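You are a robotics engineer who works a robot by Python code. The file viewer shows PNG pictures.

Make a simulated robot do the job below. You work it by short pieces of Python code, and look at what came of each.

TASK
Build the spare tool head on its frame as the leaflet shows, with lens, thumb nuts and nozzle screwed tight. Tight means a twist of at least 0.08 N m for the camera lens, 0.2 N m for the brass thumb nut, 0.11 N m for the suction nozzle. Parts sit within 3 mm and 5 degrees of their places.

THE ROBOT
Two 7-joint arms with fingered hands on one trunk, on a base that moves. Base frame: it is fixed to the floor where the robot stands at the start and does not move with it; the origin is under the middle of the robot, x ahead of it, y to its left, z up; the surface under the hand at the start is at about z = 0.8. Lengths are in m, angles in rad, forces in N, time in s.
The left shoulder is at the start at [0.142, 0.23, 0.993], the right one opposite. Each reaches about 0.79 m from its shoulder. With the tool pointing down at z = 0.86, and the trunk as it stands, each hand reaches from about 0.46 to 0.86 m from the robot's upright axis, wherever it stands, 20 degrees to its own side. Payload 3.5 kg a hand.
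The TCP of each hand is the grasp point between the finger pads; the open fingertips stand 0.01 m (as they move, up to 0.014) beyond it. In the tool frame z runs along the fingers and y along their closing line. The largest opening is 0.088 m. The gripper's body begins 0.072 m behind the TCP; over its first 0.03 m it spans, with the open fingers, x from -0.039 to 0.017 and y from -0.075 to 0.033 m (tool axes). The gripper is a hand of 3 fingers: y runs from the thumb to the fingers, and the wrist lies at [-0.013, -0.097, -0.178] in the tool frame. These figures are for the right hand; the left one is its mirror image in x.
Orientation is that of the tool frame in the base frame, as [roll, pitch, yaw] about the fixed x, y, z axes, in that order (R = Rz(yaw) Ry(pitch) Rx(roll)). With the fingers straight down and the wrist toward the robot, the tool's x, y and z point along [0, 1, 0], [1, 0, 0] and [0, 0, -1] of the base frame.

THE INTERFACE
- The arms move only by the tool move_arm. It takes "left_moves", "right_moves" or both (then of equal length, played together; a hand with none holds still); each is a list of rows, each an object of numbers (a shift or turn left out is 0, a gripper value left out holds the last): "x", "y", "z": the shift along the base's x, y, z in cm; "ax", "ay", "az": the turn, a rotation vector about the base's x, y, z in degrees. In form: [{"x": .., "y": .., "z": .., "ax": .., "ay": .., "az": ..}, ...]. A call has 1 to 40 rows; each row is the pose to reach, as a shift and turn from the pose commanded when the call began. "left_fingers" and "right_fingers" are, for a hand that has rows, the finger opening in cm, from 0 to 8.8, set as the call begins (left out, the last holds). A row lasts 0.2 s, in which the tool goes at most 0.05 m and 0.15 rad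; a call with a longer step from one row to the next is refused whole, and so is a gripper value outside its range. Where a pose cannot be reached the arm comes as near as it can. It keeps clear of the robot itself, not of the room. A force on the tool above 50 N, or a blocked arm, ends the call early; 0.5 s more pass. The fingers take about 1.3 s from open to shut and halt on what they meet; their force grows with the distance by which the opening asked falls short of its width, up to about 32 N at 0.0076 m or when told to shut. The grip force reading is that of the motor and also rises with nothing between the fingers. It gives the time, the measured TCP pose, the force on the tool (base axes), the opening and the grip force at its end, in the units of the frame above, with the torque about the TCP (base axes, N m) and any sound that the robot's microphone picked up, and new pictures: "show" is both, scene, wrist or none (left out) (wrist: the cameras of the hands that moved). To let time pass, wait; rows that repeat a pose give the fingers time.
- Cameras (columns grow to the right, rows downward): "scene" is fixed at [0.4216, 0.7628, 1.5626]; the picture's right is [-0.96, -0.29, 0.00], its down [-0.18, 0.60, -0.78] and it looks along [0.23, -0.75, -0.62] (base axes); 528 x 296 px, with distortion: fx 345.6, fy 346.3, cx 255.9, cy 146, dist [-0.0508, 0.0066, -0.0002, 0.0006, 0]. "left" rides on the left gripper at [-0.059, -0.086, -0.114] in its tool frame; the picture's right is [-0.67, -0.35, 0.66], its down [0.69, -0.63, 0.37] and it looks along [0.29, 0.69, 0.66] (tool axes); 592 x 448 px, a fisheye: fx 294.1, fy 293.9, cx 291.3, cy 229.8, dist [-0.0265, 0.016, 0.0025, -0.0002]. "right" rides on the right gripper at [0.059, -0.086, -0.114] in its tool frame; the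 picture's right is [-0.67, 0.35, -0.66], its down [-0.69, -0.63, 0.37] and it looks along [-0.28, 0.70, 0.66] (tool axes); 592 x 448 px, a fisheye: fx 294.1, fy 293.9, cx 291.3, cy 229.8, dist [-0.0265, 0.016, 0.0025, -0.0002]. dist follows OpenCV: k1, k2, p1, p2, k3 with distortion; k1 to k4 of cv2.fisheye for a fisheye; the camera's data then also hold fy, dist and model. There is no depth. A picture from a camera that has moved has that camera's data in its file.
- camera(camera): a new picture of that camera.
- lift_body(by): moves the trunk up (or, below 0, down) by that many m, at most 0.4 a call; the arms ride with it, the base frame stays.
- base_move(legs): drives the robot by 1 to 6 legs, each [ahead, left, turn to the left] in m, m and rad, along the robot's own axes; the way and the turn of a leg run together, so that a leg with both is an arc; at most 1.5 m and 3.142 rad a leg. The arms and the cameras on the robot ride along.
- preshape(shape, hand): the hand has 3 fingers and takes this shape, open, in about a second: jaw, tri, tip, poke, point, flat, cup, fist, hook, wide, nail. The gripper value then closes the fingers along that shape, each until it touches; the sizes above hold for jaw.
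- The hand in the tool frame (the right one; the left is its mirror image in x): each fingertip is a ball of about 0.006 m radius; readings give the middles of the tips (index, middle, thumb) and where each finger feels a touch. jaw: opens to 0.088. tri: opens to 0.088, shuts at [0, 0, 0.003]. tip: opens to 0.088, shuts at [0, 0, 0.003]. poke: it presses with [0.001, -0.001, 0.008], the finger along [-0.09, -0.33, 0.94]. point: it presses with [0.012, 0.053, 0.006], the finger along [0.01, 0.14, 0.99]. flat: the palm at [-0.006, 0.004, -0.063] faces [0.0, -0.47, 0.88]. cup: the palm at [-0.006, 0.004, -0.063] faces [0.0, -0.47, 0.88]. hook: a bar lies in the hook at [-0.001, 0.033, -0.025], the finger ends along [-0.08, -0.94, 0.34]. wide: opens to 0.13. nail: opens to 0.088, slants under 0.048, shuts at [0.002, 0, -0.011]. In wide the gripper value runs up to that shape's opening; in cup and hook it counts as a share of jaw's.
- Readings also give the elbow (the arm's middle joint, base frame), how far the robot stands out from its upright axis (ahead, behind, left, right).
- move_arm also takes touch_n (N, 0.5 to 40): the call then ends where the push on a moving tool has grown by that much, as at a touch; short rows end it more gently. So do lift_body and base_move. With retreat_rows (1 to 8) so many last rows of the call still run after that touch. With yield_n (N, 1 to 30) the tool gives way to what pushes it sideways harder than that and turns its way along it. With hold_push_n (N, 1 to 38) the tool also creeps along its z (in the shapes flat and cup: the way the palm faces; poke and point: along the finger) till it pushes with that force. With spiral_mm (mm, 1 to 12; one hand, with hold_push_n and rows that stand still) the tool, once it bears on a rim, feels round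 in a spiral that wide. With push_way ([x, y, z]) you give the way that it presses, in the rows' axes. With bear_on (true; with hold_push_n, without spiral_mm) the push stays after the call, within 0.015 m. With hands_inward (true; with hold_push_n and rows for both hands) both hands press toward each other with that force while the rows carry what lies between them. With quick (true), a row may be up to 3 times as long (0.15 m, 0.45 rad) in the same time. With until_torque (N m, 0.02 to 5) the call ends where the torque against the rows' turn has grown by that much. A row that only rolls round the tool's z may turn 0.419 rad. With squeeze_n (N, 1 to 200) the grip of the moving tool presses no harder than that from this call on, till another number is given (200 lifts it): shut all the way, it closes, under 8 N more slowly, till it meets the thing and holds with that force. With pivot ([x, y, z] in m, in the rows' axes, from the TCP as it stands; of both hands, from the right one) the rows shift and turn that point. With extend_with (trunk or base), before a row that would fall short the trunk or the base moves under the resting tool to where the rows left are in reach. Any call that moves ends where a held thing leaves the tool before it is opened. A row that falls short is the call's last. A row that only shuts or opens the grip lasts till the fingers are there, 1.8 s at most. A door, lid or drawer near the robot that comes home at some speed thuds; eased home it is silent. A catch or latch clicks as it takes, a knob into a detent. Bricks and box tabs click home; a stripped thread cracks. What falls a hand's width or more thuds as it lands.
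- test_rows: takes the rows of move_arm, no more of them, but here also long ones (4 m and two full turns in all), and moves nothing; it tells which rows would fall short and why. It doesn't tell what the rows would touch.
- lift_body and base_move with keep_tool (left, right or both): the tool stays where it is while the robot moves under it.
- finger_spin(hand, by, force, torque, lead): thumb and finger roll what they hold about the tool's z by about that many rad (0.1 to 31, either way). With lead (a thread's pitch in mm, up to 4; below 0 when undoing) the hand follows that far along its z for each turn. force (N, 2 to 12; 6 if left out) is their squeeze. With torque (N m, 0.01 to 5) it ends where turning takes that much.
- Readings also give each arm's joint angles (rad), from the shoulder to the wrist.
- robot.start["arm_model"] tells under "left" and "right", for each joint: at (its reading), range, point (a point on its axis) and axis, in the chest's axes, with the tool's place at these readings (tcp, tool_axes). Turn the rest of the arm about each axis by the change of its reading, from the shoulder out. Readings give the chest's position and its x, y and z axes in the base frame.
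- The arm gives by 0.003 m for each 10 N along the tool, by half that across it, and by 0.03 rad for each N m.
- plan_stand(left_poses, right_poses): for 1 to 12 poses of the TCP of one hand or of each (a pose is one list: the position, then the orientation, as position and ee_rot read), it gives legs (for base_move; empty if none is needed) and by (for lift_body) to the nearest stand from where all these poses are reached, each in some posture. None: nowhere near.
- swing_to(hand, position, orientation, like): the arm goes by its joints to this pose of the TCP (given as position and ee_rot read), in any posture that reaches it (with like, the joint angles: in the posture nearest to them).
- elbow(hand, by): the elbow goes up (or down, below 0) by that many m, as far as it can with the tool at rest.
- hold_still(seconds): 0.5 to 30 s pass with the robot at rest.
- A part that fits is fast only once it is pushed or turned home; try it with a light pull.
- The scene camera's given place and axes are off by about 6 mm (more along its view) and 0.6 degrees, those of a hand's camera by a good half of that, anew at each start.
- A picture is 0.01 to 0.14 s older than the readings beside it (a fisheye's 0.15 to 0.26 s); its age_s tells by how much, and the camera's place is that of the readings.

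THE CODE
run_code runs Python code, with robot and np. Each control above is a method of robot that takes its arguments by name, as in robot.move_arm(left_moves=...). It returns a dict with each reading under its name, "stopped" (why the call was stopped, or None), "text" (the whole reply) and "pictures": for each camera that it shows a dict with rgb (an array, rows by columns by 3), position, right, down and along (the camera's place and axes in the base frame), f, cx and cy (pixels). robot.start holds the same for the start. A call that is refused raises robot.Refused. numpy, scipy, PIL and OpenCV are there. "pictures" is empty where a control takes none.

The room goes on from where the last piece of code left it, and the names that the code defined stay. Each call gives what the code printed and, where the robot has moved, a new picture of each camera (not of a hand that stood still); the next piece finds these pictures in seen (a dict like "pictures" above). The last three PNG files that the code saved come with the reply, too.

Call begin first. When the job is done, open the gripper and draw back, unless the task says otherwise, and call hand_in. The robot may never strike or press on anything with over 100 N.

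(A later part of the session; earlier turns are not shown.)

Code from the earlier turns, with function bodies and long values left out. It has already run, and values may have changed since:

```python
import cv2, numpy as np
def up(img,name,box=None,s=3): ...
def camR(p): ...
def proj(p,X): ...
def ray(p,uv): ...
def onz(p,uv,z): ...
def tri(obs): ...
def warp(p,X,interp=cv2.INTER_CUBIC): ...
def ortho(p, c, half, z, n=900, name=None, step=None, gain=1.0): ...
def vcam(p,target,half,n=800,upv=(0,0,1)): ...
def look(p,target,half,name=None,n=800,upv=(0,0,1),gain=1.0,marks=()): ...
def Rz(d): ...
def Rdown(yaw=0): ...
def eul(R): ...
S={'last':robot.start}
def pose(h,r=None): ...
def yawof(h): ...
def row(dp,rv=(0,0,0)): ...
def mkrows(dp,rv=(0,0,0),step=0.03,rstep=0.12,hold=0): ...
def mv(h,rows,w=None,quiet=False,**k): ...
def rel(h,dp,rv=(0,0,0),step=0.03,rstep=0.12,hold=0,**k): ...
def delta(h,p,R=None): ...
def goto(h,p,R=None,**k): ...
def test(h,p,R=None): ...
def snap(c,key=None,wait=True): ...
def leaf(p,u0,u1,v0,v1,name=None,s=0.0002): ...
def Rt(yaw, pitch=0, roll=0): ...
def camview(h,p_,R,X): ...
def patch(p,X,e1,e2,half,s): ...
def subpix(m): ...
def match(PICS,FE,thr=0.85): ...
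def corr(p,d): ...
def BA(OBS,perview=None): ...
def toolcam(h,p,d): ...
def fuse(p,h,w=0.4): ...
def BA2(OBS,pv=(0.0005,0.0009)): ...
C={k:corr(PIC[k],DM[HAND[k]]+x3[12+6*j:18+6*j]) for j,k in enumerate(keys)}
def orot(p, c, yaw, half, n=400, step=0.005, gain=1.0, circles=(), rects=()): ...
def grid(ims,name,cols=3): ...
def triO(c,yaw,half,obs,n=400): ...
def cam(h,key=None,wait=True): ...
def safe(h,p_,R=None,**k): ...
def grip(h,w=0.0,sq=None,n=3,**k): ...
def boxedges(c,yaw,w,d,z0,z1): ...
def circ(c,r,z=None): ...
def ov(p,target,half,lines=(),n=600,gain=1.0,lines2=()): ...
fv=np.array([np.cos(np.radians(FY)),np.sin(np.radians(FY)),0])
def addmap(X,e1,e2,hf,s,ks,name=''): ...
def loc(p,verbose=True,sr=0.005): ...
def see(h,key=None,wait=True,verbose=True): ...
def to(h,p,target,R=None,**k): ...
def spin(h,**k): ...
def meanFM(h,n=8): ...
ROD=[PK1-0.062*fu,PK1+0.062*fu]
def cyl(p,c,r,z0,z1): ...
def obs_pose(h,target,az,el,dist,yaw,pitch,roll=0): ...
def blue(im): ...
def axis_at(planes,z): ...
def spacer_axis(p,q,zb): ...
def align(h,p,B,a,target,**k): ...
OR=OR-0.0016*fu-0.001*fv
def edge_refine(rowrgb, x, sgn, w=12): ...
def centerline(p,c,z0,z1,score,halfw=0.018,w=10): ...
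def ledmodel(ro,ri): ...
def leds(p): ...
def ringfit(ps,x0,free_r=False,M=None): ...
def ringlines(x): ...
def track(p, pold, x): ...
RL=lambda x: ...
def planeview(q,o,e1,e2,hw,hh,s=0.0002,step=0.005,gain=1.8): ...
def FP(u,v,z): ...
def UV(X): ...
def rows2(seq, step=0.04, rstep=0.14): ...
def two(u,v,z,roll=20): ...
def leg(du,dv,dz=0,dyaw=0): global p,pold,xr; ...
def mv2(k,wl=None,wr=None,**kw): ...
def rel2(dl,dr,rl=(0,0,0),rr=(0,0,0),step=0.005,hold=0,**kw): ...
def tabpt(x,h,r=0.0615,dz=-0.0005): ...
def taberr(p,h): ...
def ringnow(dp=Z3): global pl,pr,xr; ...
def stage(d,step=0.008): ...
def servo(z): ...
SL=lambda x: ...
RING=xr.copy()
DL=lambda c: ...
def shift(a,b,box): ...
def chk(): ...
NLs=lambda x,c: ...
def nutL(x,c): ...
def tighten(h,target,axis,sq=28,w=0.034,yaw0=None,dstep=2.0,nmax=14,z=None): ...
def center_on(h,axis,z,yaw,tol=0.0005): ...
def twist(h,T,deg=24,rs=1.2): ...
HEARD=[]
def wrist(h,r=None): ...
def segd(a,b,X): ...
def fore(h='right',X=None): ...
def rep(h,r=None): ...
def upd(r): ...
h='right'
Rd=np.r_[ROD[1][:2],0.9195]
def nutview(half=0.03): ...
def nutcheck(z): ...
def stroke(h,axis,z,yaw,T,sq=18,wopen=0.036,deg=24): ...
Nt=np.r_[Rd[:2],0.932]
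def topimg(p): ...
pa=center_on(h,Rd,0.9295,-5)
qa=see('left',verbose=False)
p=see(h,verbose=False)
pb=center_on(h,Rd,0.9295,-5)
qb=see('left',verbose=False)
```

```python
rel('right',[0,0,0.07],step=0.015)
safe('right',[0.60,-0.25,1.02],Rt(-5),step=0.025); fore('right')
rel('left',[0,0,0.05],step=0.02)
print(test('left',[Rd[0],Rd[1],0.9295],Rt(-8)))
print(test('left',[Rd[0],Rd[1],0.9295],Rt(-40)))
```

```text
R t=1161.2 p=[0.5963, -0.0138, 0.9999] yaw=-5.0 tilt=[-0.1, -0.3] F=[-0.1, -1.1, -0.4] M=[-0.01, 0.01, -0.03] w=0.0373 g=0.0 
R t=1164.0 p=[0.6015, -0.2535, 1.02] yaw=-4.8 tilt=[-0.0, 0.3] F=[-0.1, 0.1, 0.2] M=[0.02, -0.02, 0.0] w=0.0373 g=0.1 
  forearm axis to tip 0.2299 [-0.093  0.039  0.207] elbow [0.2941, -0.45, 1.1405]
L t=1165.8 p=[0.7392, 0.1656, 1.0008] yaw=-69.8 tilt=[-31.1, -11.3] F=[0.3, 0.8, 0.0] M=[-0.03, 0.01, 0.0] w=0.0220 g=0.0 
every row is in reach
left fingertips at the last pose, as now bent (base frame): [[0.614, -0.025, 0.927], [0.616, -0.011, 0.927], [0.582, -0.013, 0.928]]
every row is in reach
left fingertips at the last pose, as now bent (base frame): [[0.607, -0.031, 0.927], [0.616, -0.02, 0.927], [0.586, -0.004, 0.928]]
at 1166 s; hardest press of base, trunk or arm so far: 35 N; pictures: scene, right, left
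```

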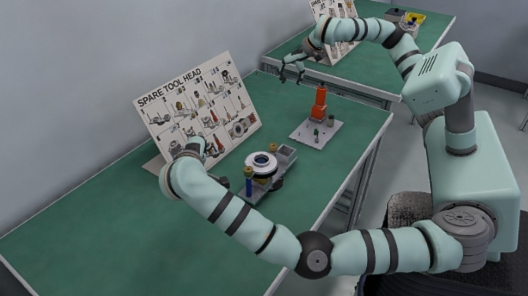

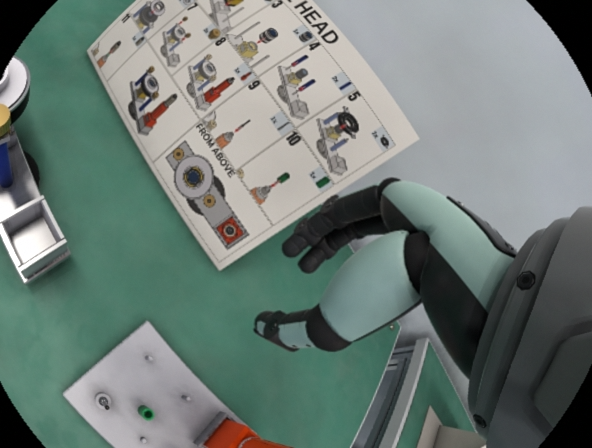

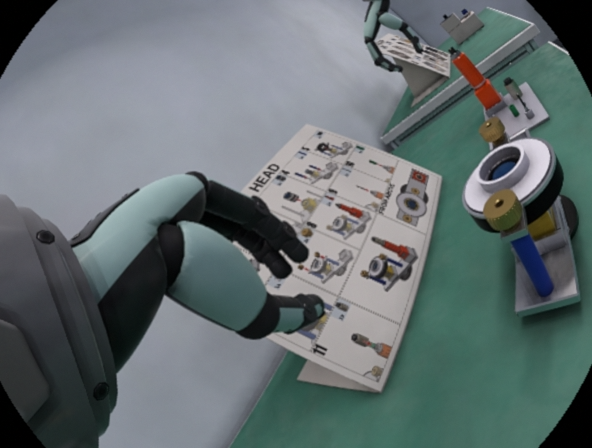

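```python
h='left'
safe(h,[0.66,0.08,1.0],Rt(-30),step=0.02,rstep=0.08)
grip(h,0.04,n=2)
safe(h,[Rd[0],Rd[1],0.97],Rt(-8),step=0.02,rstep=0.08)
p=see(h)
grid([ov(p,Nt,0.03,nutL(p,Nt),gain=1.3)],'a.png',1)
```

```text
L t=1168.8 p=[0.6584, 0.0809, 1.0006] yaw=-29.9 tilt=[0.1, -0.1] F=[0.2, 0.4, -0.5] M=[-0.02, 0.0, -0.03] w=0.0220 g=0.0 
L t=1169.8 p=[0.6583, 0.0807, 1.0007] yaw=-30.1 tilt=[0.2, -0.1] F=[0.18, -0.13, -0.11] M=[0.02, 0.0, 0.02] w=0.0404 g=0.2 
L t=1172.2 p=[0.6013, -0.0158, 0.9699] yaw=-7.9 tilt=[0.0, 0.1] F=[0.4, -0.7, 0.5] M=[-0.03, -0.08, -0.03] w=0.0404 g=0.0 
loc n=20 rms=0.05 shift=[-0.1 -1.2  0.2] sd=0.28 tcp=[ 0.6012 -0.0175  0.9705]
at 1173 s; hardest press of base, trunk or arm so far: 35 N; pictures: scene, left, a.png
```

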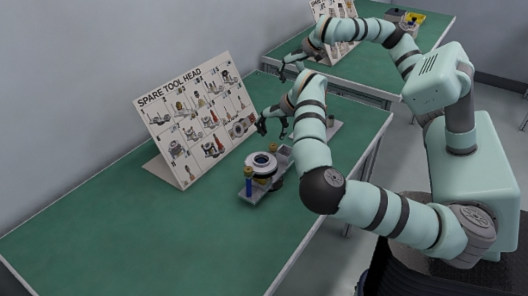

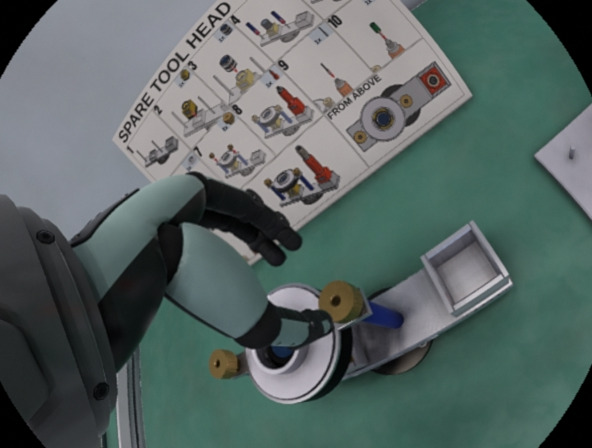

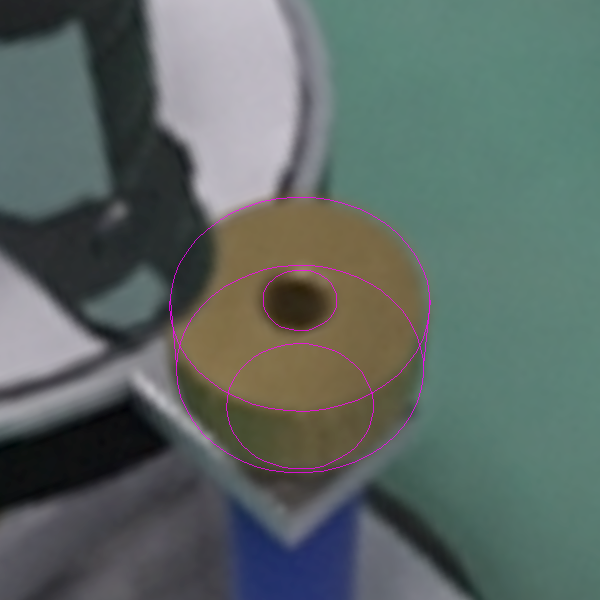

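```python
pa=center_on(h,Rd,0.9295,-8)
print('bias',meanFM(h,4))
grip(h,0.0,sq=18,n=8); print(meanFM(h,3),S['last'][h+'_grasp_force'],S['last'][h+'_fingertips'])
def steptwist(h,T,n=8,deg=4):
    out=[]
    for i in range(n):
        rel(h,[0,0,0],[0,0,np.radians(-deg)],rstep=np.radians(1.4),quiet=True)
        F,M=meanFM(h,3); th=S['last'][h+'_fingertips'][2]
        print(i,'F',F,'M',M,'g',S['last'][h+'_grasp_force'],'thumb',th)
        out.append(M[2])
        if M[2]>=T or abs(th[0])>0.004 or np.hypot(F[0],F[1])>7: break
    return out
o=steptwist(h,0.255,n=9)
```

```text
L t=1175.4 p=[0.5987, -0.0141, 0.9287] yaw=-7.9 tilt=[0.0, 0.1] F=[-0.9, 0.9, 0.0] M=[0.01, 0.0, 0.01] w=0.0404 g=0.1 
centred [-0.2  0.5  0.6]
bias (array([-0.16, -0.18,  0.02]), array([ 0.   , -0.002,  0.008]))
L t=1183.3 p=[0.5987, -0.0141, 0.9301] yaw=-7.8 tilt=[-0.1, 0.0] F=[0.16, -0.36, 0.3] M=[-0.03, 0.0, 0.06] w=0.0164 g=17.8 [[-0.0071, 0.0107, 0.0038], [0.0054, 0.0117, 0.0036], [-0.0003, -0.0141, 0.0021]]
(array([ 0.42, -0.98,  0.71]), array([-0.01 , -0.007,  0.027])) 18.8 [[-0.0079, 0.0127, 0.0039], [0.0079, 0.0135, 0.0032], [0.0004, -0.0162, 0.002]]
0 F [0.93 0.18 1.93] M [-0.017 -0.02   0.07 ] g 17.9 thumb [0.0004, -0.0162, 0.002]
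1 F [ 4.33 -0.13  2.72] M [-0.023 -0.047  0.16 ] g 18.3 thumb [-0.0013, -0.0168, 0.0016]
2 F [ 0.85 -0.41  2.11] M [-0.03  -0.017  0.143] g 18.0 thumb [-0.0013, -0.0168, 0.0016]
3 F [0.36 0.18 1.63] M [ 0.007 -0.013  0.207] g 18.5 thumb [0.002, -0.0168, 0.0026]
4 F [0.18 0.45 1.7 ] M [-0.017 -0.04   0.217] g 18.1 thumb [0.002, -0.0168, 0.0026]
5 F [0.7  0.45 2.1 ] M [ 0.027 -0.007  0.25 ] g 17.7 thumb [-0.0001, -0.0179, 0.0024]
6 F [3.58 0.64 1.52] M [ 0.02  -0.023  0.237] g 18.4 thumb [0.0001, -0.017, 0.0023]
7 F [ 2.47 -1.75  0.03] M [-0.02  -0.033  0.257] g 18.0 thumb [0.0007, -0.0173, 0.0028]
at 1204 s; hardest press of base, trunk or arm so far: 35 N; pictures: scene, left
```

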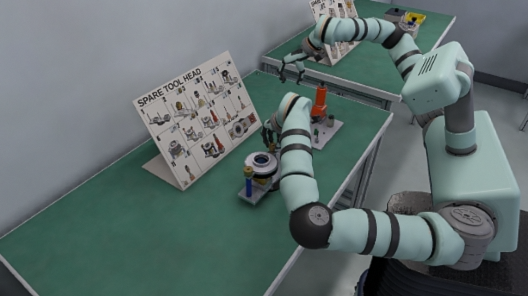

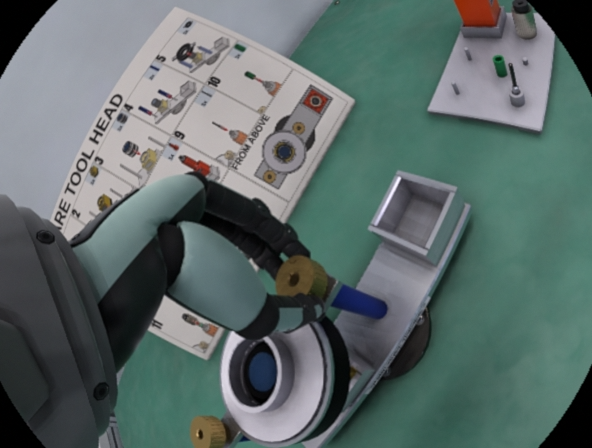

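```python
print('held',meanFM(h,8))
grip(h,0.038,n=4)
print('free',meanFM(h,4))
rel(h,[0,0,0.04],step=0.01,touch_n=4)
p=see(h)
D=np.r_[RING[:2],0.9235]
grid([ov(p,np.r_[RING[:2],0.915],0.08,nutL(p,Nt)+[circ(D,0.025)]+nutL(p,np.r_[ROD[0][:2],0.932]),gain=1.1,n=700)],'a.png',1)
print(HEARD)
```

```text
held (array([ 2.26, -1.72,  0.2 ]), array([-0.015, -0.021,  0.242]))
L t=1210.0 p=[0.5987, -0.0145, 0.9296] yaw=-40.1 tilt=[0.1, -0.1] F=[0.77, -0.34, 0.17] M=[0.03, -0.02, 0.02] w=0.0368 g=0.1 
free (array([-0.16,  0.04, -0.16]), array([ 0.005, -0.015,  0.02 ]))
L t=1214.0 p=[0.5973, -0.0153, 0.9696] yaw=-40.1 tilt=[0.1, -0.1] F=[0.1, 0.8, -0.4] M=[-0.01, 0.04, 0.02] w=0.0368 g=0.0 
loc n=16 rms=0.06 shift=[ 0.3  1.3 -0.1] sd=0.25 tcp=[ 0.5972 -0.0145  0.9688]
[(873.0, 'heard: snap')]
at 1215 s; hardest press of base, trunk or arm so far: 35 N; pictures: scene, left, a.png
```

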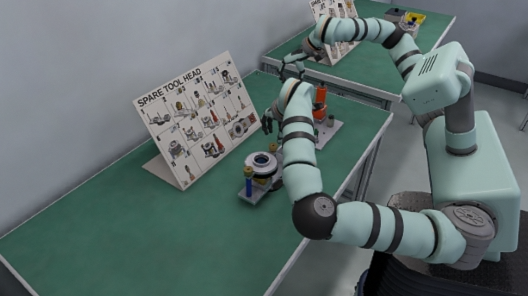

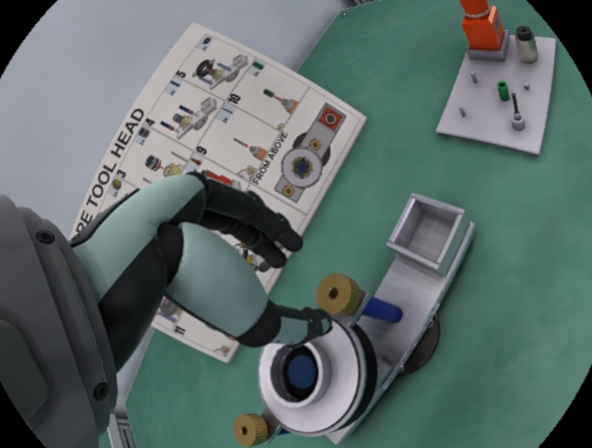

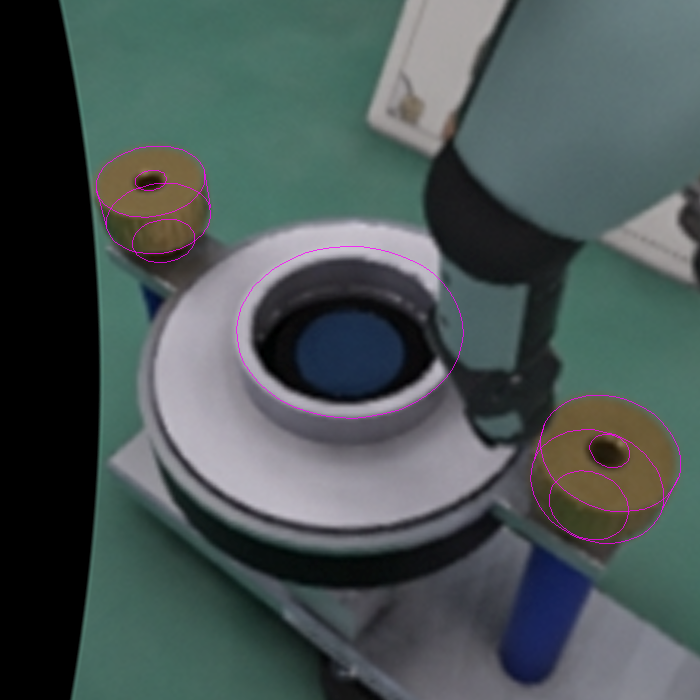

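```python
rel(h,[0,0,0],[0,0,np.radians(32)],rstep=0.08)
pa=center_on(h,Rd,0.9295,-8)
print('bias',meanFM(h,4))
grip(h,0.0,sq=20,n=8); print(meanFM(h,3),S['last'][h+'_grasp_force'],S['last'][h+'_fingertips'])
o=steptwist(h,0.275,n=9)
print('held',meanFM(h,6))
```

```text
L t=1216.3 p=[0.6003, -0.0143, 0.9688] yaw=-7.8 tilt=[-0.0, -0.1] F=[0.6, 0.4, -0.1] M=[-0.02, 0.0, 0.0] w=0.0368 g=0.0 
L t=1219.0 p=[0.5997, -0.016, 0.9285] yaw=-7.9 tilt=[-0.0, 0.3] F=[0.6, 1.4, 1.2] M=[0.03, 0.0, -0.01] w=0.0368 g=0.1 
centred [ 0.4 -0.2 -0.5]
bias (array([ 0.13,  0.04, -0.02]), array([0.012, 0.005, 0.003]))
L t=1226.2 p=[0.5996, -0.0155, 0.9283] yaw=-8.0 tilt=[-0.0, 0.3] F=[0.41, -0.38, 0.18] M=[0.0, -0.04, -0.02] w=0.0171 g=17.0 [[-0.006, 0.01, 0.004], [0.0069, 0.0113, 0.0026], [0.0001, -0.0129, 0.002]]
(array([ 0.05, -0.53,  0.14]), array([-0.03 , -0.017, -0.007])) 16.6 [[-0.0089, 0.0131, 0.0043], [0.0081, 0.0146, 0.0035], [0.0006, -0.0166, 0.0022]]
0 F [ 0.61 -0.05 -0.01] M [ 0.003 -0.063  0.01 ] g 19.7 thumb [-0.0001, -0.0173, 0.0021]
1 F [0.07 0.8  1.39] M [ 0.027 -0.03   0.093] g 20.3 thumb [-0.0008, -0.0168, 0.0017]
2 F [-0.2   0.5   0.22] M [ 0.017 -0.02   0.203] g 20.0 thumb [-0.0007, -0.0173, 0.0024]
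3 F [ 2.19  0.63 -0.22] M [ 0.    -0.03   0.257] g 19.8 thumb [-0.0013, -0.016, 0.0017]
4 F [ 0.07 -2.52  0.08] M [-0.013 -0.02   0.277] g 19.8 thumb [-0.0013, -0.016, 0.0017]
held (array([ 5.06, -0.79,  0.19]), array([-0.033, -0.035,  0.112]))
at 1243 s; hardest press of base, trunk or arm so far: 35 N; pictures: scene, left
```

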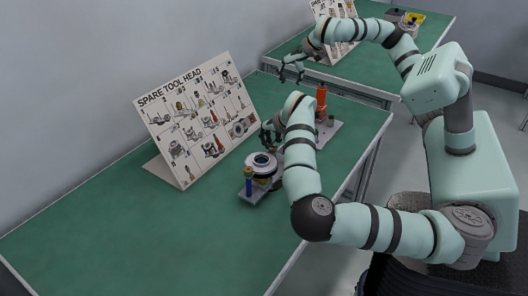

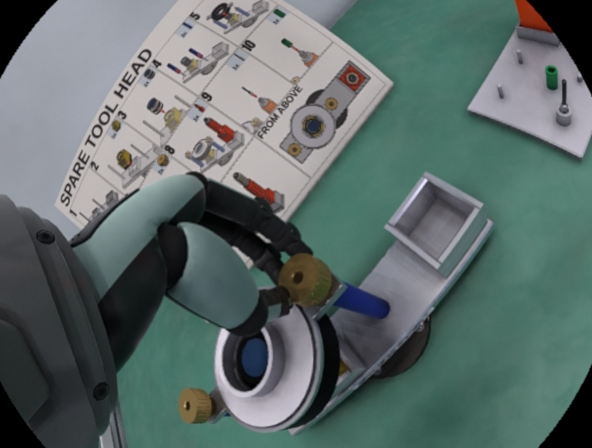

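```python
r=upd(robot.hold_still(seconds=0.5)); rep(h); print(r[h+'_fingertips'], HEARD)
p=see(h)
for t in r[h+'_fingertips']:
    X=p['tcp']+p['R']@np.array(t); print(np.round(X,4),'to nut axis',np.round(np.linalg.norm((X-Rd)[:2]),4),'to diffuser axis',np.round(np.linalg.norm(X[:2]-RING[:2]),4))
grid([ov(p,Nt,0.04,nutL(p,Nt),gain=1.3)],'a.png',1)
```

```text
L t=1243.4 p=[0.6015, -0.0124, 0.9283] yaw=-28.0 tilt=[-0.1, 0.1] F=[10.72, 2.51, 0.08] M=[-0.11, -0.02, -0.01] w=0.0127 g=19.7 [[-0.0078, 0.01, 0.003], [0.0046, 0.0065, 0.0022], [0.009, -0.004, -0.0039]]
[[-0.0087, 0.0125, 0.0034], [0.0085, 0.0102, 0.0016], [0.011, -0.0034, -0.0025]] [(873.0, 'heard: snap')]
loc n=19 rms=0.05 shift=[0.1 0.2 0.5] sd=0.19 tcp=[ 0.6015 -0.013   0.9291]
[ 0.6084 -0.0266  0.9258] to nut axis 0.0145 to diffuser axis 0.0706
[ 0.6145 -0.0103  0.9275] to nut axis 0.0168 to diffuser axis 0.0538
[ 0.6036 -0.0017  0.9316] to nut axis 0.015 to diffuser axis 0.0472
at 1244 s; hardest press of base, trunk or arm so far: 35 N; pictures: scene, a.png
```

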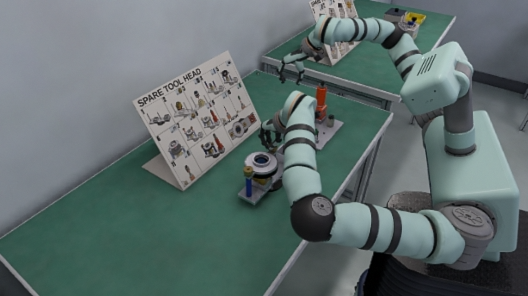

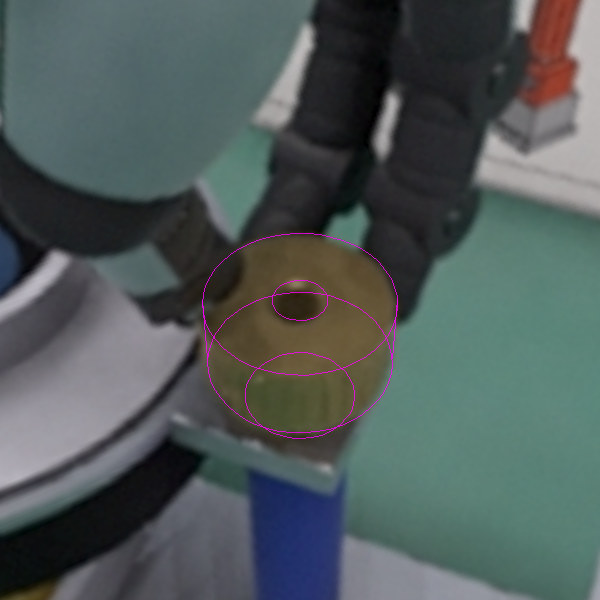

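```python
grip(h,0.0,sq=3,n=4)
print(S['last'][h+'_fingertips'])
r=rel(h,[0,0,0.02],step=0.002)
print(S['last'][h+'_fingertips'])
rel(h,[0,0,0.02],step=0.01)
grip(h,0.04,n=4)
p=see(h)
grid([ov(p,np.r_[RING[:2],0.915],0.08,nutL(p,Nt)+[circ(D,0.025)]+nutL(p,np.r_[ROD[0][:2],0.932]),gain=1.1,n=700)],'a.png',1)
```

```text
L t=1245.2 p=[0.5999, -0.0136, 0.929] yaw=-27.9 tilt=[-0.1, 0.0] F=[9.77, 2.9, 0.45] M=[-0.01, -0.02, -0.02] w=0.0181 g=3.2 [[-0.0067, 0.0115, 0.0033], [0.0055, 0.0097, 0.0027], [0.0024, -0.0127, 0.0006]]
[[-0.0074, 0.0151, 0.0045], [0.0075, 0.0128, 0.0023], [0.0051, -0.0156, 0.0006]]
L t=1247.3 p=[0.5988, -0.0163, 0.9438] yaw=-28.1 tilt=[-0.2, 0.1] F=[-0.1, 0.7, 0.2] M=[0.0, 0.0, -0.02] w=0.0114 g=3.1  stopped in row 9 (left hand): the held thing left the tool; the commanded pose is now the measured one
[[-0.0074, 0.0083, 0.0027], [0.0077, 0.0093, 0.0036], [-0.0003, -0.0117, 0.0022]]
L t=1248.3 p=[0.599, -0.0162, 0.9635] yaw=-28.1 tilt=[-0.2, 0.1] F=[0.1, 0.1, 0.1] M=[0.0, 0.0, -0.02] w=0.0001 g=2.8 
L t=1250.1 p=[0.5992, -0.016, 0.9633] yaw=-28.1 tilt=[-0.2, 0.1] F=[0.04, -0.13, 0.02] M=[0.0, 0.02, -0.01] w=0.0400 g=0.1 
loc n=19 rms=0.07 shift=[-0.5  0.3  0.2] sd=0.23 tcp=[ 0.5979 -0.0161  0.9632]
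at 1251 s; hardest press of base, trunk or arm so far: 35 N; pictures: scene, left, a.png
```

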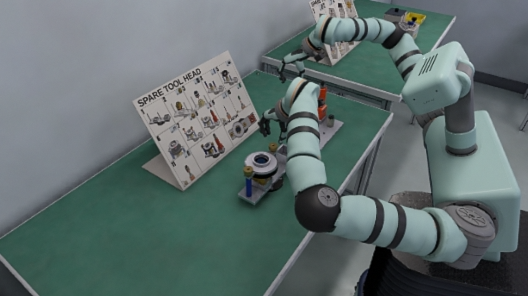

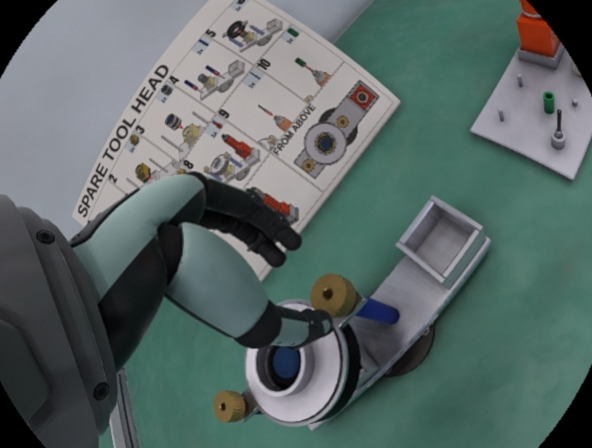

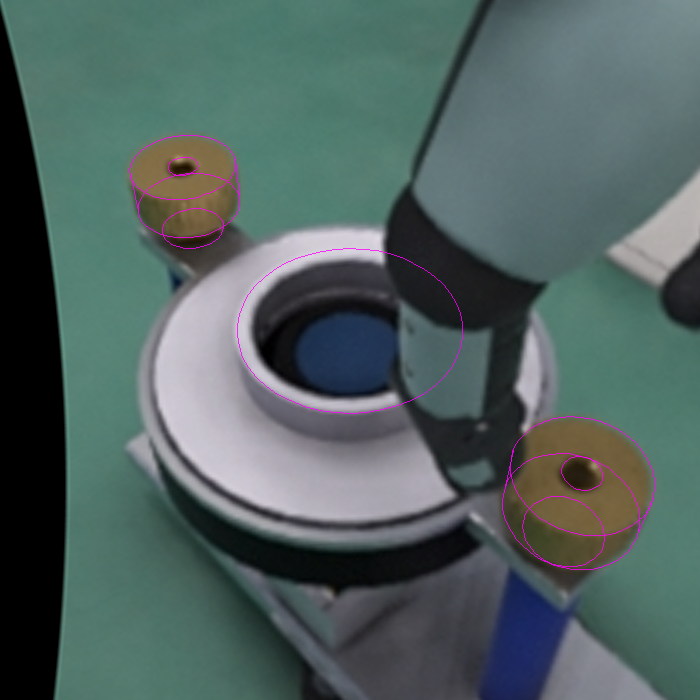

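```python
R0d=np.r_[ROD[0][:2],0.9195]
safe(h,[R0d[0],R0d[1],0.965],Rt(-8),step=0.015,rstep=0.08)
pa=center_on(h,R0d,0.9295,-8)
print('bias',meanFM(h,4))
grip(h,0.0,sq=18,n=10); print(meanFM(h,3),S['last'][h+'_grasp_force'],S['last'][h+'_fingertips'])
o=steptwist(h,0.225,n=9,deg=3)
print('held',meanFM(h,3))
grip(h,0.038,n=4)
print('free',meanFM(h,4))
```

```text
L t=1253.0 p=[0.6365, 0.1016, 0.9666] yaw=-8.0 tilt=[0.1, 0.0] F=[-0.4, 0.8, 0.0] M=[0.01, 0.03, -0.02] w=0.0400 g=0.1 
L t=1255.4 p=[0.637, 0.1049, 0.9275] yaw=-8.0 tilt=[0.1, 0.1] F=[-0.5, 0.2, -0.2] M=[-0.01, 0.01, 0.02] w=0.0400 g=0.1 
centred [-0.1 -0.5 -0.7]
bias (array([ 0.06, -0.01,  0.05]), array([ 0.   , -0.015, -0.02 ]))
L t=1263.3 p=[0.6365, 0.1017, 0.9296] yaw=-8.0 tilt=[0.1, 0.1] F=[0.76, 0.46, 0.04] M=[0.0, -0.02, -0.02] w=0.0198 g=12.8 [[-0.0068, 0.0107, 0.0034], [0.006, 0.0106, 0.0034], [-0.0005, -0.013, 0.0012]]
(array([ 1.12,  0.88, -0.1 ]), array([ 0.03 , -0.017, -0.013])) 12.8 [[-0.0078, 0.014, 0.003], [0.0074, 0.0138, 0.0028], [0.0001, -0.0163, 0.0025]]
0 F [-0.41  0.03 -0.15] M [ 0.    -0.023  0.023] g 16.4 thumb [-0.0009, -0.0172, 0.0015]
1 F [ 0.17  0.81 -0.03] M [ 0.003 -0.01   0.133] g 18.4 thumb [-0.0009, -0.0172, 0.0015]
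2 F [1.69 1.62 0.23] M [ 0.013 -0.02   0.137] g 18.0 thumb [-0.001, -0.0168, 0.0022]
3 F [-0.41 -0.38  1.75] M [ 0.007 -0.05   0.187] g 17.9 thumb [-0.001, -0.0168, 0.0022]
4 F [-0.66  1.4   0.57] M [-0.017 -0.057  0.25 ] g 17.8 thumb [-0.0017, -0.0176, 0.0018]
held (array([-0.79,  1.37,  0.75]), array([ 0.03 , -0.057,  0.257]))
L t=1280.5 p=[0.6369, 0.1028, 0.929] yaw=-22.8 tilt=[-0.4, -0.0] F=[-0.3, 0.22, 0.38] M=[-0.02, 0.01, 0.01] w=0.0382 g=0.1 
free (array([ 0.02,  0.04, -0.06]), array([-0.008,  0.005, -0.012]))
at 1282 s; hardest press of base, trunk or arm so far: 35 N; pictures: scene, left
```

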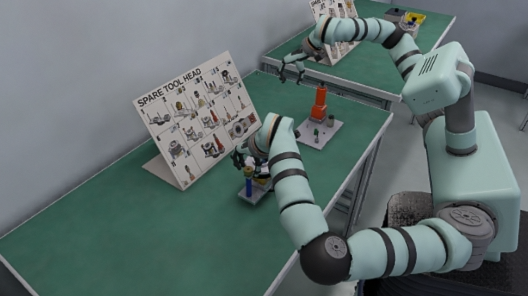

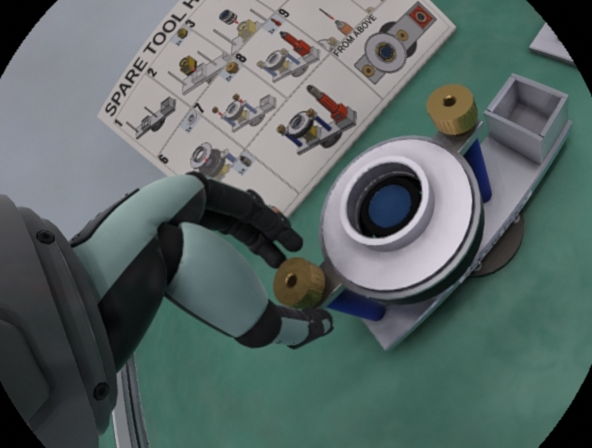

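```python
rel('left',[0,0,0.06],step=0.015,touch_n=5)
safe('left',[0.66,0.2,1.0],Rt(-30),step=0.025,rstep=0.08)
h='right'
safe(h,[0.54,-0.36,1.03],Rt(-18),step=0.02,rstep=0.08); fore(h)
p=see(h,'o1')
def bodyL(p,c,yaw,z0=0.807):
    return boxedges(c,yaw,0.04,0.04,z0,z0+0.057)+cyl(p,c,0.0165,z0+0.06,z0+0.137)+[circ(c,0.013,z0+0.147),circ(c,0.0075,z0+0.161)]
grid([ov(p,np.r_[OR[:2],0.89],0.1,bodyL(p,OR,-18),n=800)],'a.png',1)
```

```text
L t=1285.3 p=[0.6372, 0.1026, 0.9883] yaw=-22.8 tilt=[-0.4, -0.0] F=[0.0, 0.4, -0.3] M=[-0.02, 0.0, -0.03] w=0.0382 g=0.0 
L t=1287.4 p=[0.6589, 0.1985, 1.002] yaw=-30.1 tilt=[0.2, 0.0] F=[-0.2, 0.4, -0.2] M=[-0.02, -0.01, 0.02] w=0.0382 g=0.1 
R t=1289.2 p=[0.54, -0.3597, 1.029] yaw=-17.8 tilt=[-0.1, -0.2] F=[-0.4, 0.9, 1.1] M=[-0.01, 0.02, -0.01] w=0.0373 g=0.1 
  forearm axis to tip 0.2458 [-0.105  0.007  0.222] elbow [0.2225, -0.4996, 1.1076]
loc n=11 rms=0.04 shift=[-0.3  0.2  0.3] sd=0.26 tcp=[ 0.5395 -0.3595  1.0291]
at 1290 s; hardest press of base, trunk or arm so far: 35 N; pictures: scene, right, left, a.png
```

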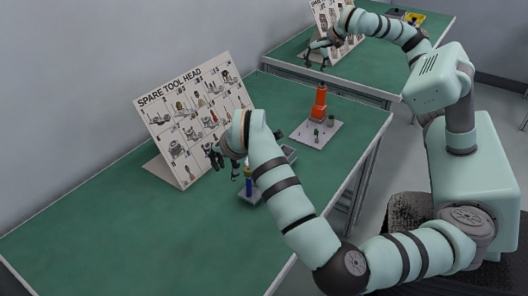

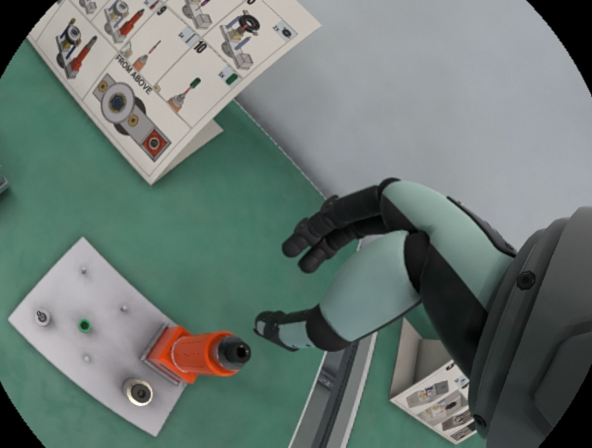

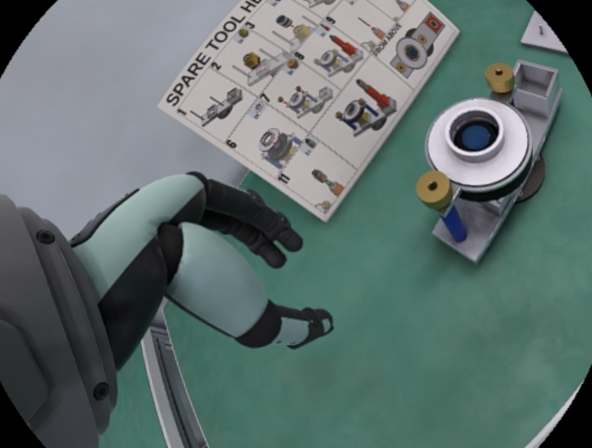

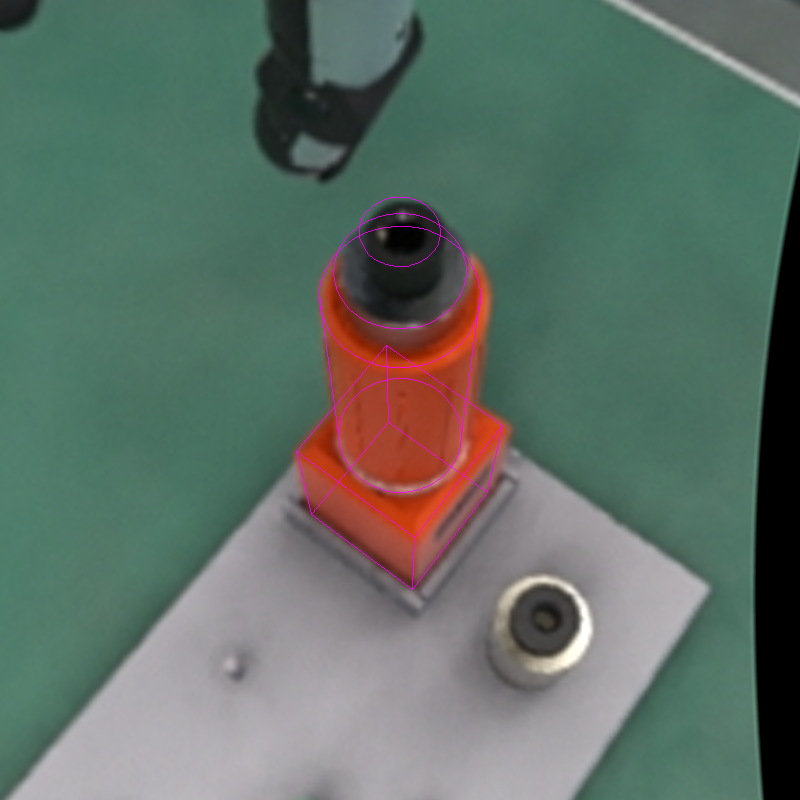

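```python
grip(h,0.062,n=2)
safe(h,[0.52,-0.385,1.0],Rt(25),step=0.02,rstep=0.08); fore(h)
p2=see(h,'o2')
p1=C['o1']
grid([ov(p2,np.r_[OR[:2],0.89],0.1,bodyL(p2,OR,-18),n=800),np.vstack([orot(p1,np.r_[OR[:2],0.864],-18,0.035,400,rects=[(0.04,0.04)]),orot(p2,np.r_[OR[:2],0.864],-18,0.035,400,rects=[(0.04,0.04)])]).repeat(2,1)[:,::1]],'a.png',2)
grid([orot(x,np.r_[OR[:2],0.968],-18,0.02,400,circles=[0.0075,0.0035],gain=2) for x in (p1,p2)],'b.png',2)
```

```text
R t=1290.9 p=[0.5403, -0.3593, 1.0289] yaw=-17.9 tilt=[-0.2, -0.1] F=[0.16, 0.03, 0.05] M=[-0.03, 0.0, 0.01] w=0.0603 g=0.1 
R t=1293.4 p=[0.5194, -0.3851, 0.9997] yaw=24.8 tilt=[-0.0, 0.2] F=[0.0, -0.6, 0.1] M=[0.0, -0.03, -0.02] w=0.0603 g=0.0 
  forearm axis to tip 0.231 [-0.074 -0.062  0.21 ] elbow [0.1768, -0.5179, 1.0793]
loc n=28 rms=0.07 shift=[-0.5 -0.4  0.3] sd=0.25 tcp=[ 0.5186 -0.3862  1.    ]
at 1294 s; hardest press of base, trunk or arm so far: 35 N; pictures: scene, right, a.png, b.png
```

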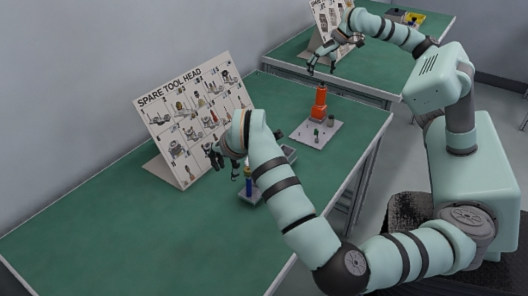

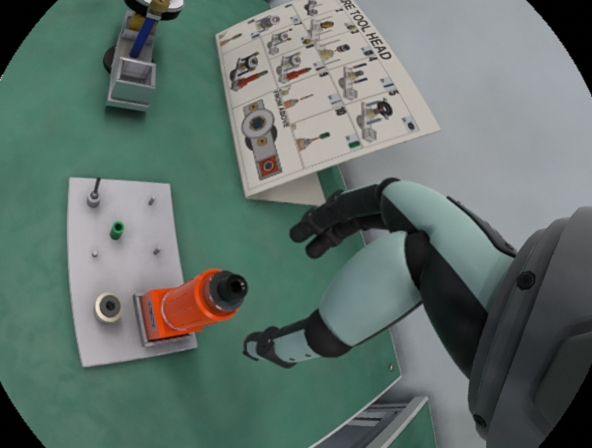

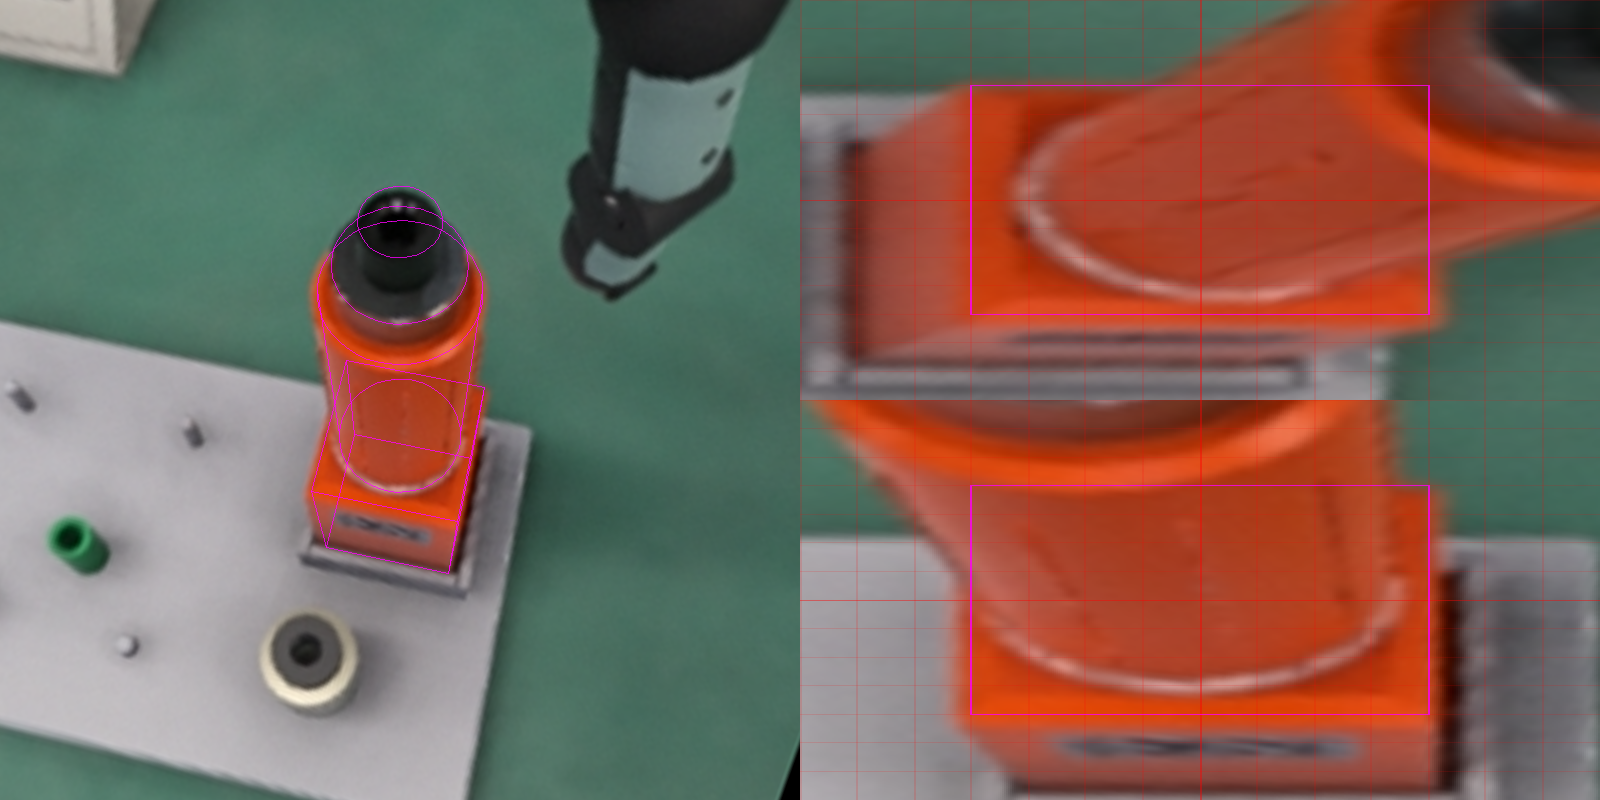

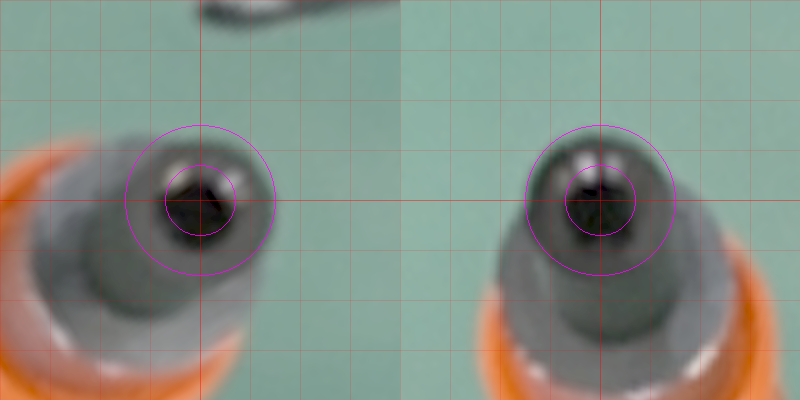

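```python
OR=OR-0.0005*fv
safe(h,[OR[0],OR[1],0.99],Rt(-18),step=0.02,rstep=0.08)
p=see(h); to(h,p,[OR[0],OR[1],0.96],Rt(-18),step=0.006,touch_n=3)
p=center_on(h,OR,0.927,-18); fore(h)
C['og0']=p
def bodyL(p,c,yaw,z0=0.807):
    return boxedges(c,yaw,0.042,0.042,z0,z0+0.057)+cyl(p,c,0.017,z0+0.06,z0+0.137)+[circ(c,0.013,z0+0.147),circ(c,0.007,z0+0.161)]
grid([ov(p,np.r_[OR[:2],0.9],0.1,bodyL(p,OR,-18),n=800)],'a.png',1)
```

```text
R t=1296.2 p=[0.5104, -0.3748, 0.9902] yaw=-17.9 tilt=[0.2, -0.3] F=[0.0, -0.2, 0.0] M=[0.04, 0.0, -0.01] w=0.0603 g=0.0 
loc n=9 rms=0.08 shift=[0.1 0.2 0.3] sd=0.29 tcp=[ 0.511  -0.3754  0.9905]
R t=1298.4 p=[0.5115, -0.3764, 0.9595] yaw=-18.4 tilt=[0.1, 0.3] F=[0.4, 0.2, 0.0] M=[-0.03, -0.03, 0.0] w=0.0603 g=0.0 
R t=1300.7 p=[0.5106, -0.3764, 0.9273] yaw=-17.9 tilt=[-0.2, 0.1] F=[0.6, 0.9, -0.2] M=[-0.02, 0.02, -0.02] w=0.0603 g=0.0 
centred [ 0.2 -0.1 -0.4]
  forearm axis to tip 0.168 [-0.096  0.017  0.137] elbow [0.175, -0.5198, 1.0776]
at 1303 s; hardest press of base, trunk or arm so far: 35 N; pictures: scene, right, a.png
```

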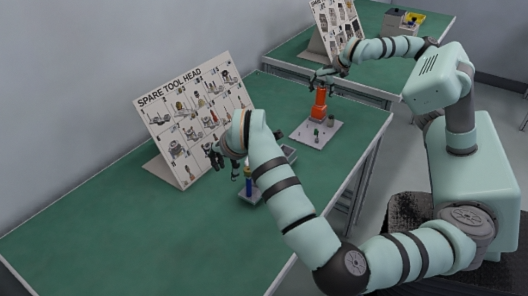

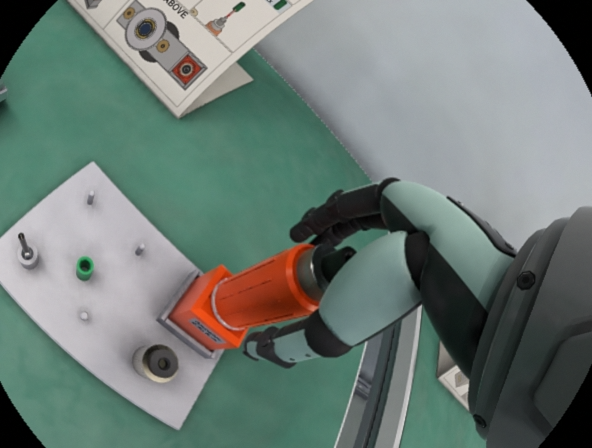

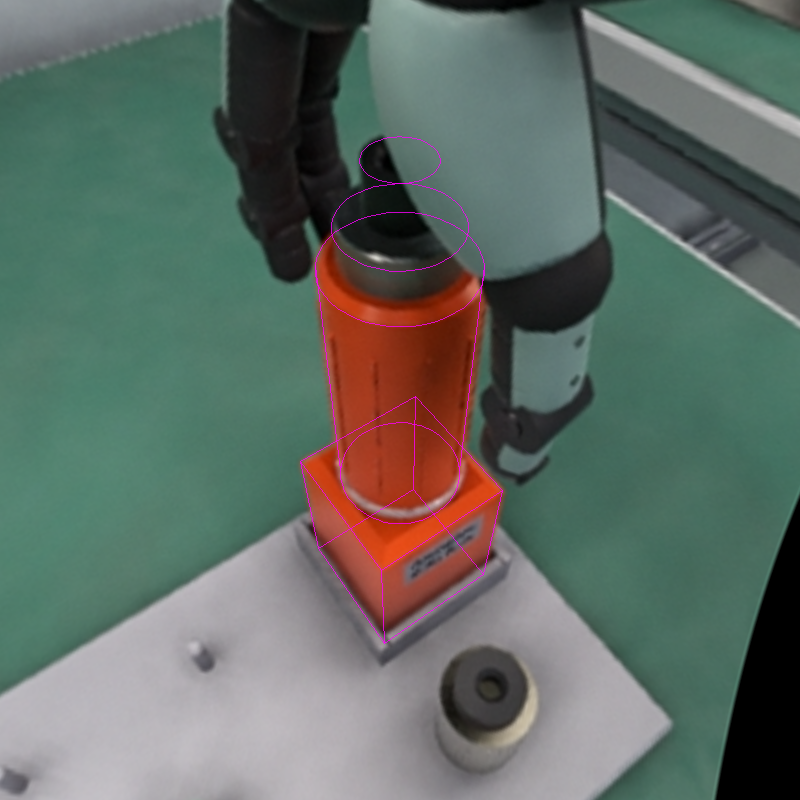

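```python
print('bias',meanFM(h,3))
grip(h,0.0,sq=12,n=10); print(meanFM(h,3),S['last'][h+'_fingertips'])
pg=see(h,'og1')
offB=pg['R'].T@(np.r_[OR[:2],0.807]-pg['tcp']); RB=pg['R'].T@Rz(-18); print(offB)
rel(h,[0,0,0.005],step=0.001); print(meanFM(h,4))
p=see(h,'og2')
def heldL(p,x=None):
    x=x or p
    B=p['tcp']+p['R']@offB; Rb=p['R']@RB
    L=boxedges([0,0,0],0,0.042,0.042,0,0.057)+[circ([0,0,0],0.017,0.06),circ([0,0,0],0.017,0.137),circ([0,0,0],0.013,0.147),circ([0,0,0],0.007,0.161)]
    return [B+e@Rb.T for e in L]
grid([ov(x,np.r_[OR[:2],0.86],0.06,heldL(x),n=600) for x in (pg,p)],'a.png',2)
```

```text
bias (array([-0.15,  0.09, -0.14]), array([ 0.013,  0.01 , -0.013]))
R t=1308.2 p=[0.5107, -0.3764, 0.9265] yaw=-17.9 tilt=[-0.2, 0.1] F=[-0.32, -0.13, -0.08] M=[-0.04, -0.03, 0.02] w=0.0281 g=11.6 [[0.0072, 0.0149, 0.0033], [-0.0057, 0.0152, 0.0031], [0.0014, -0.0182, 0.0024]]
(array([-0.84, -0.45,  0.08]), array([ 0.003, -0.013,  0.017])) [[0.007, 0.0192, 0.0039], [-0.0069, 0.0179, 0.0037], [0.0003, -0.0218, 0.0019]]
loc n=5 rms=0.19 shift=[0.5 0.3 0.1] sd=0.35 tcp=[ 0.5105 -0.3756  0.9272]
[ 4.82607877e-04 -1.59626003e-05  1.20185378e-01]
R t=1311.4 p=[0.5114, -0.3766, 0.9304] yaw=-17.9 tilt=[-0.2, 0.1] F=[-0.3, 0.1, -3.5] M=[0.01, 0.0, -0.01] w=0.0279 g=12.2 [[0.0072, 0.0145, 0.003], [-0.006, 0.0148, 0.0032], [0.0008, -0.0182, 0.0018]]
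(array([ 0.06,  0.02, -4.3 ]), array([0.   , 0.002, 0.002]))
loc n=5 rms=0.19 shift=[-0.2  0.8  0.2] sd=0.27 tcp=[ 0.5117 -0.3767  0.9307]
at 1314 s; hardest press of base, trunk or arm so far: 35 N; pictures: scene, right, a.png
```

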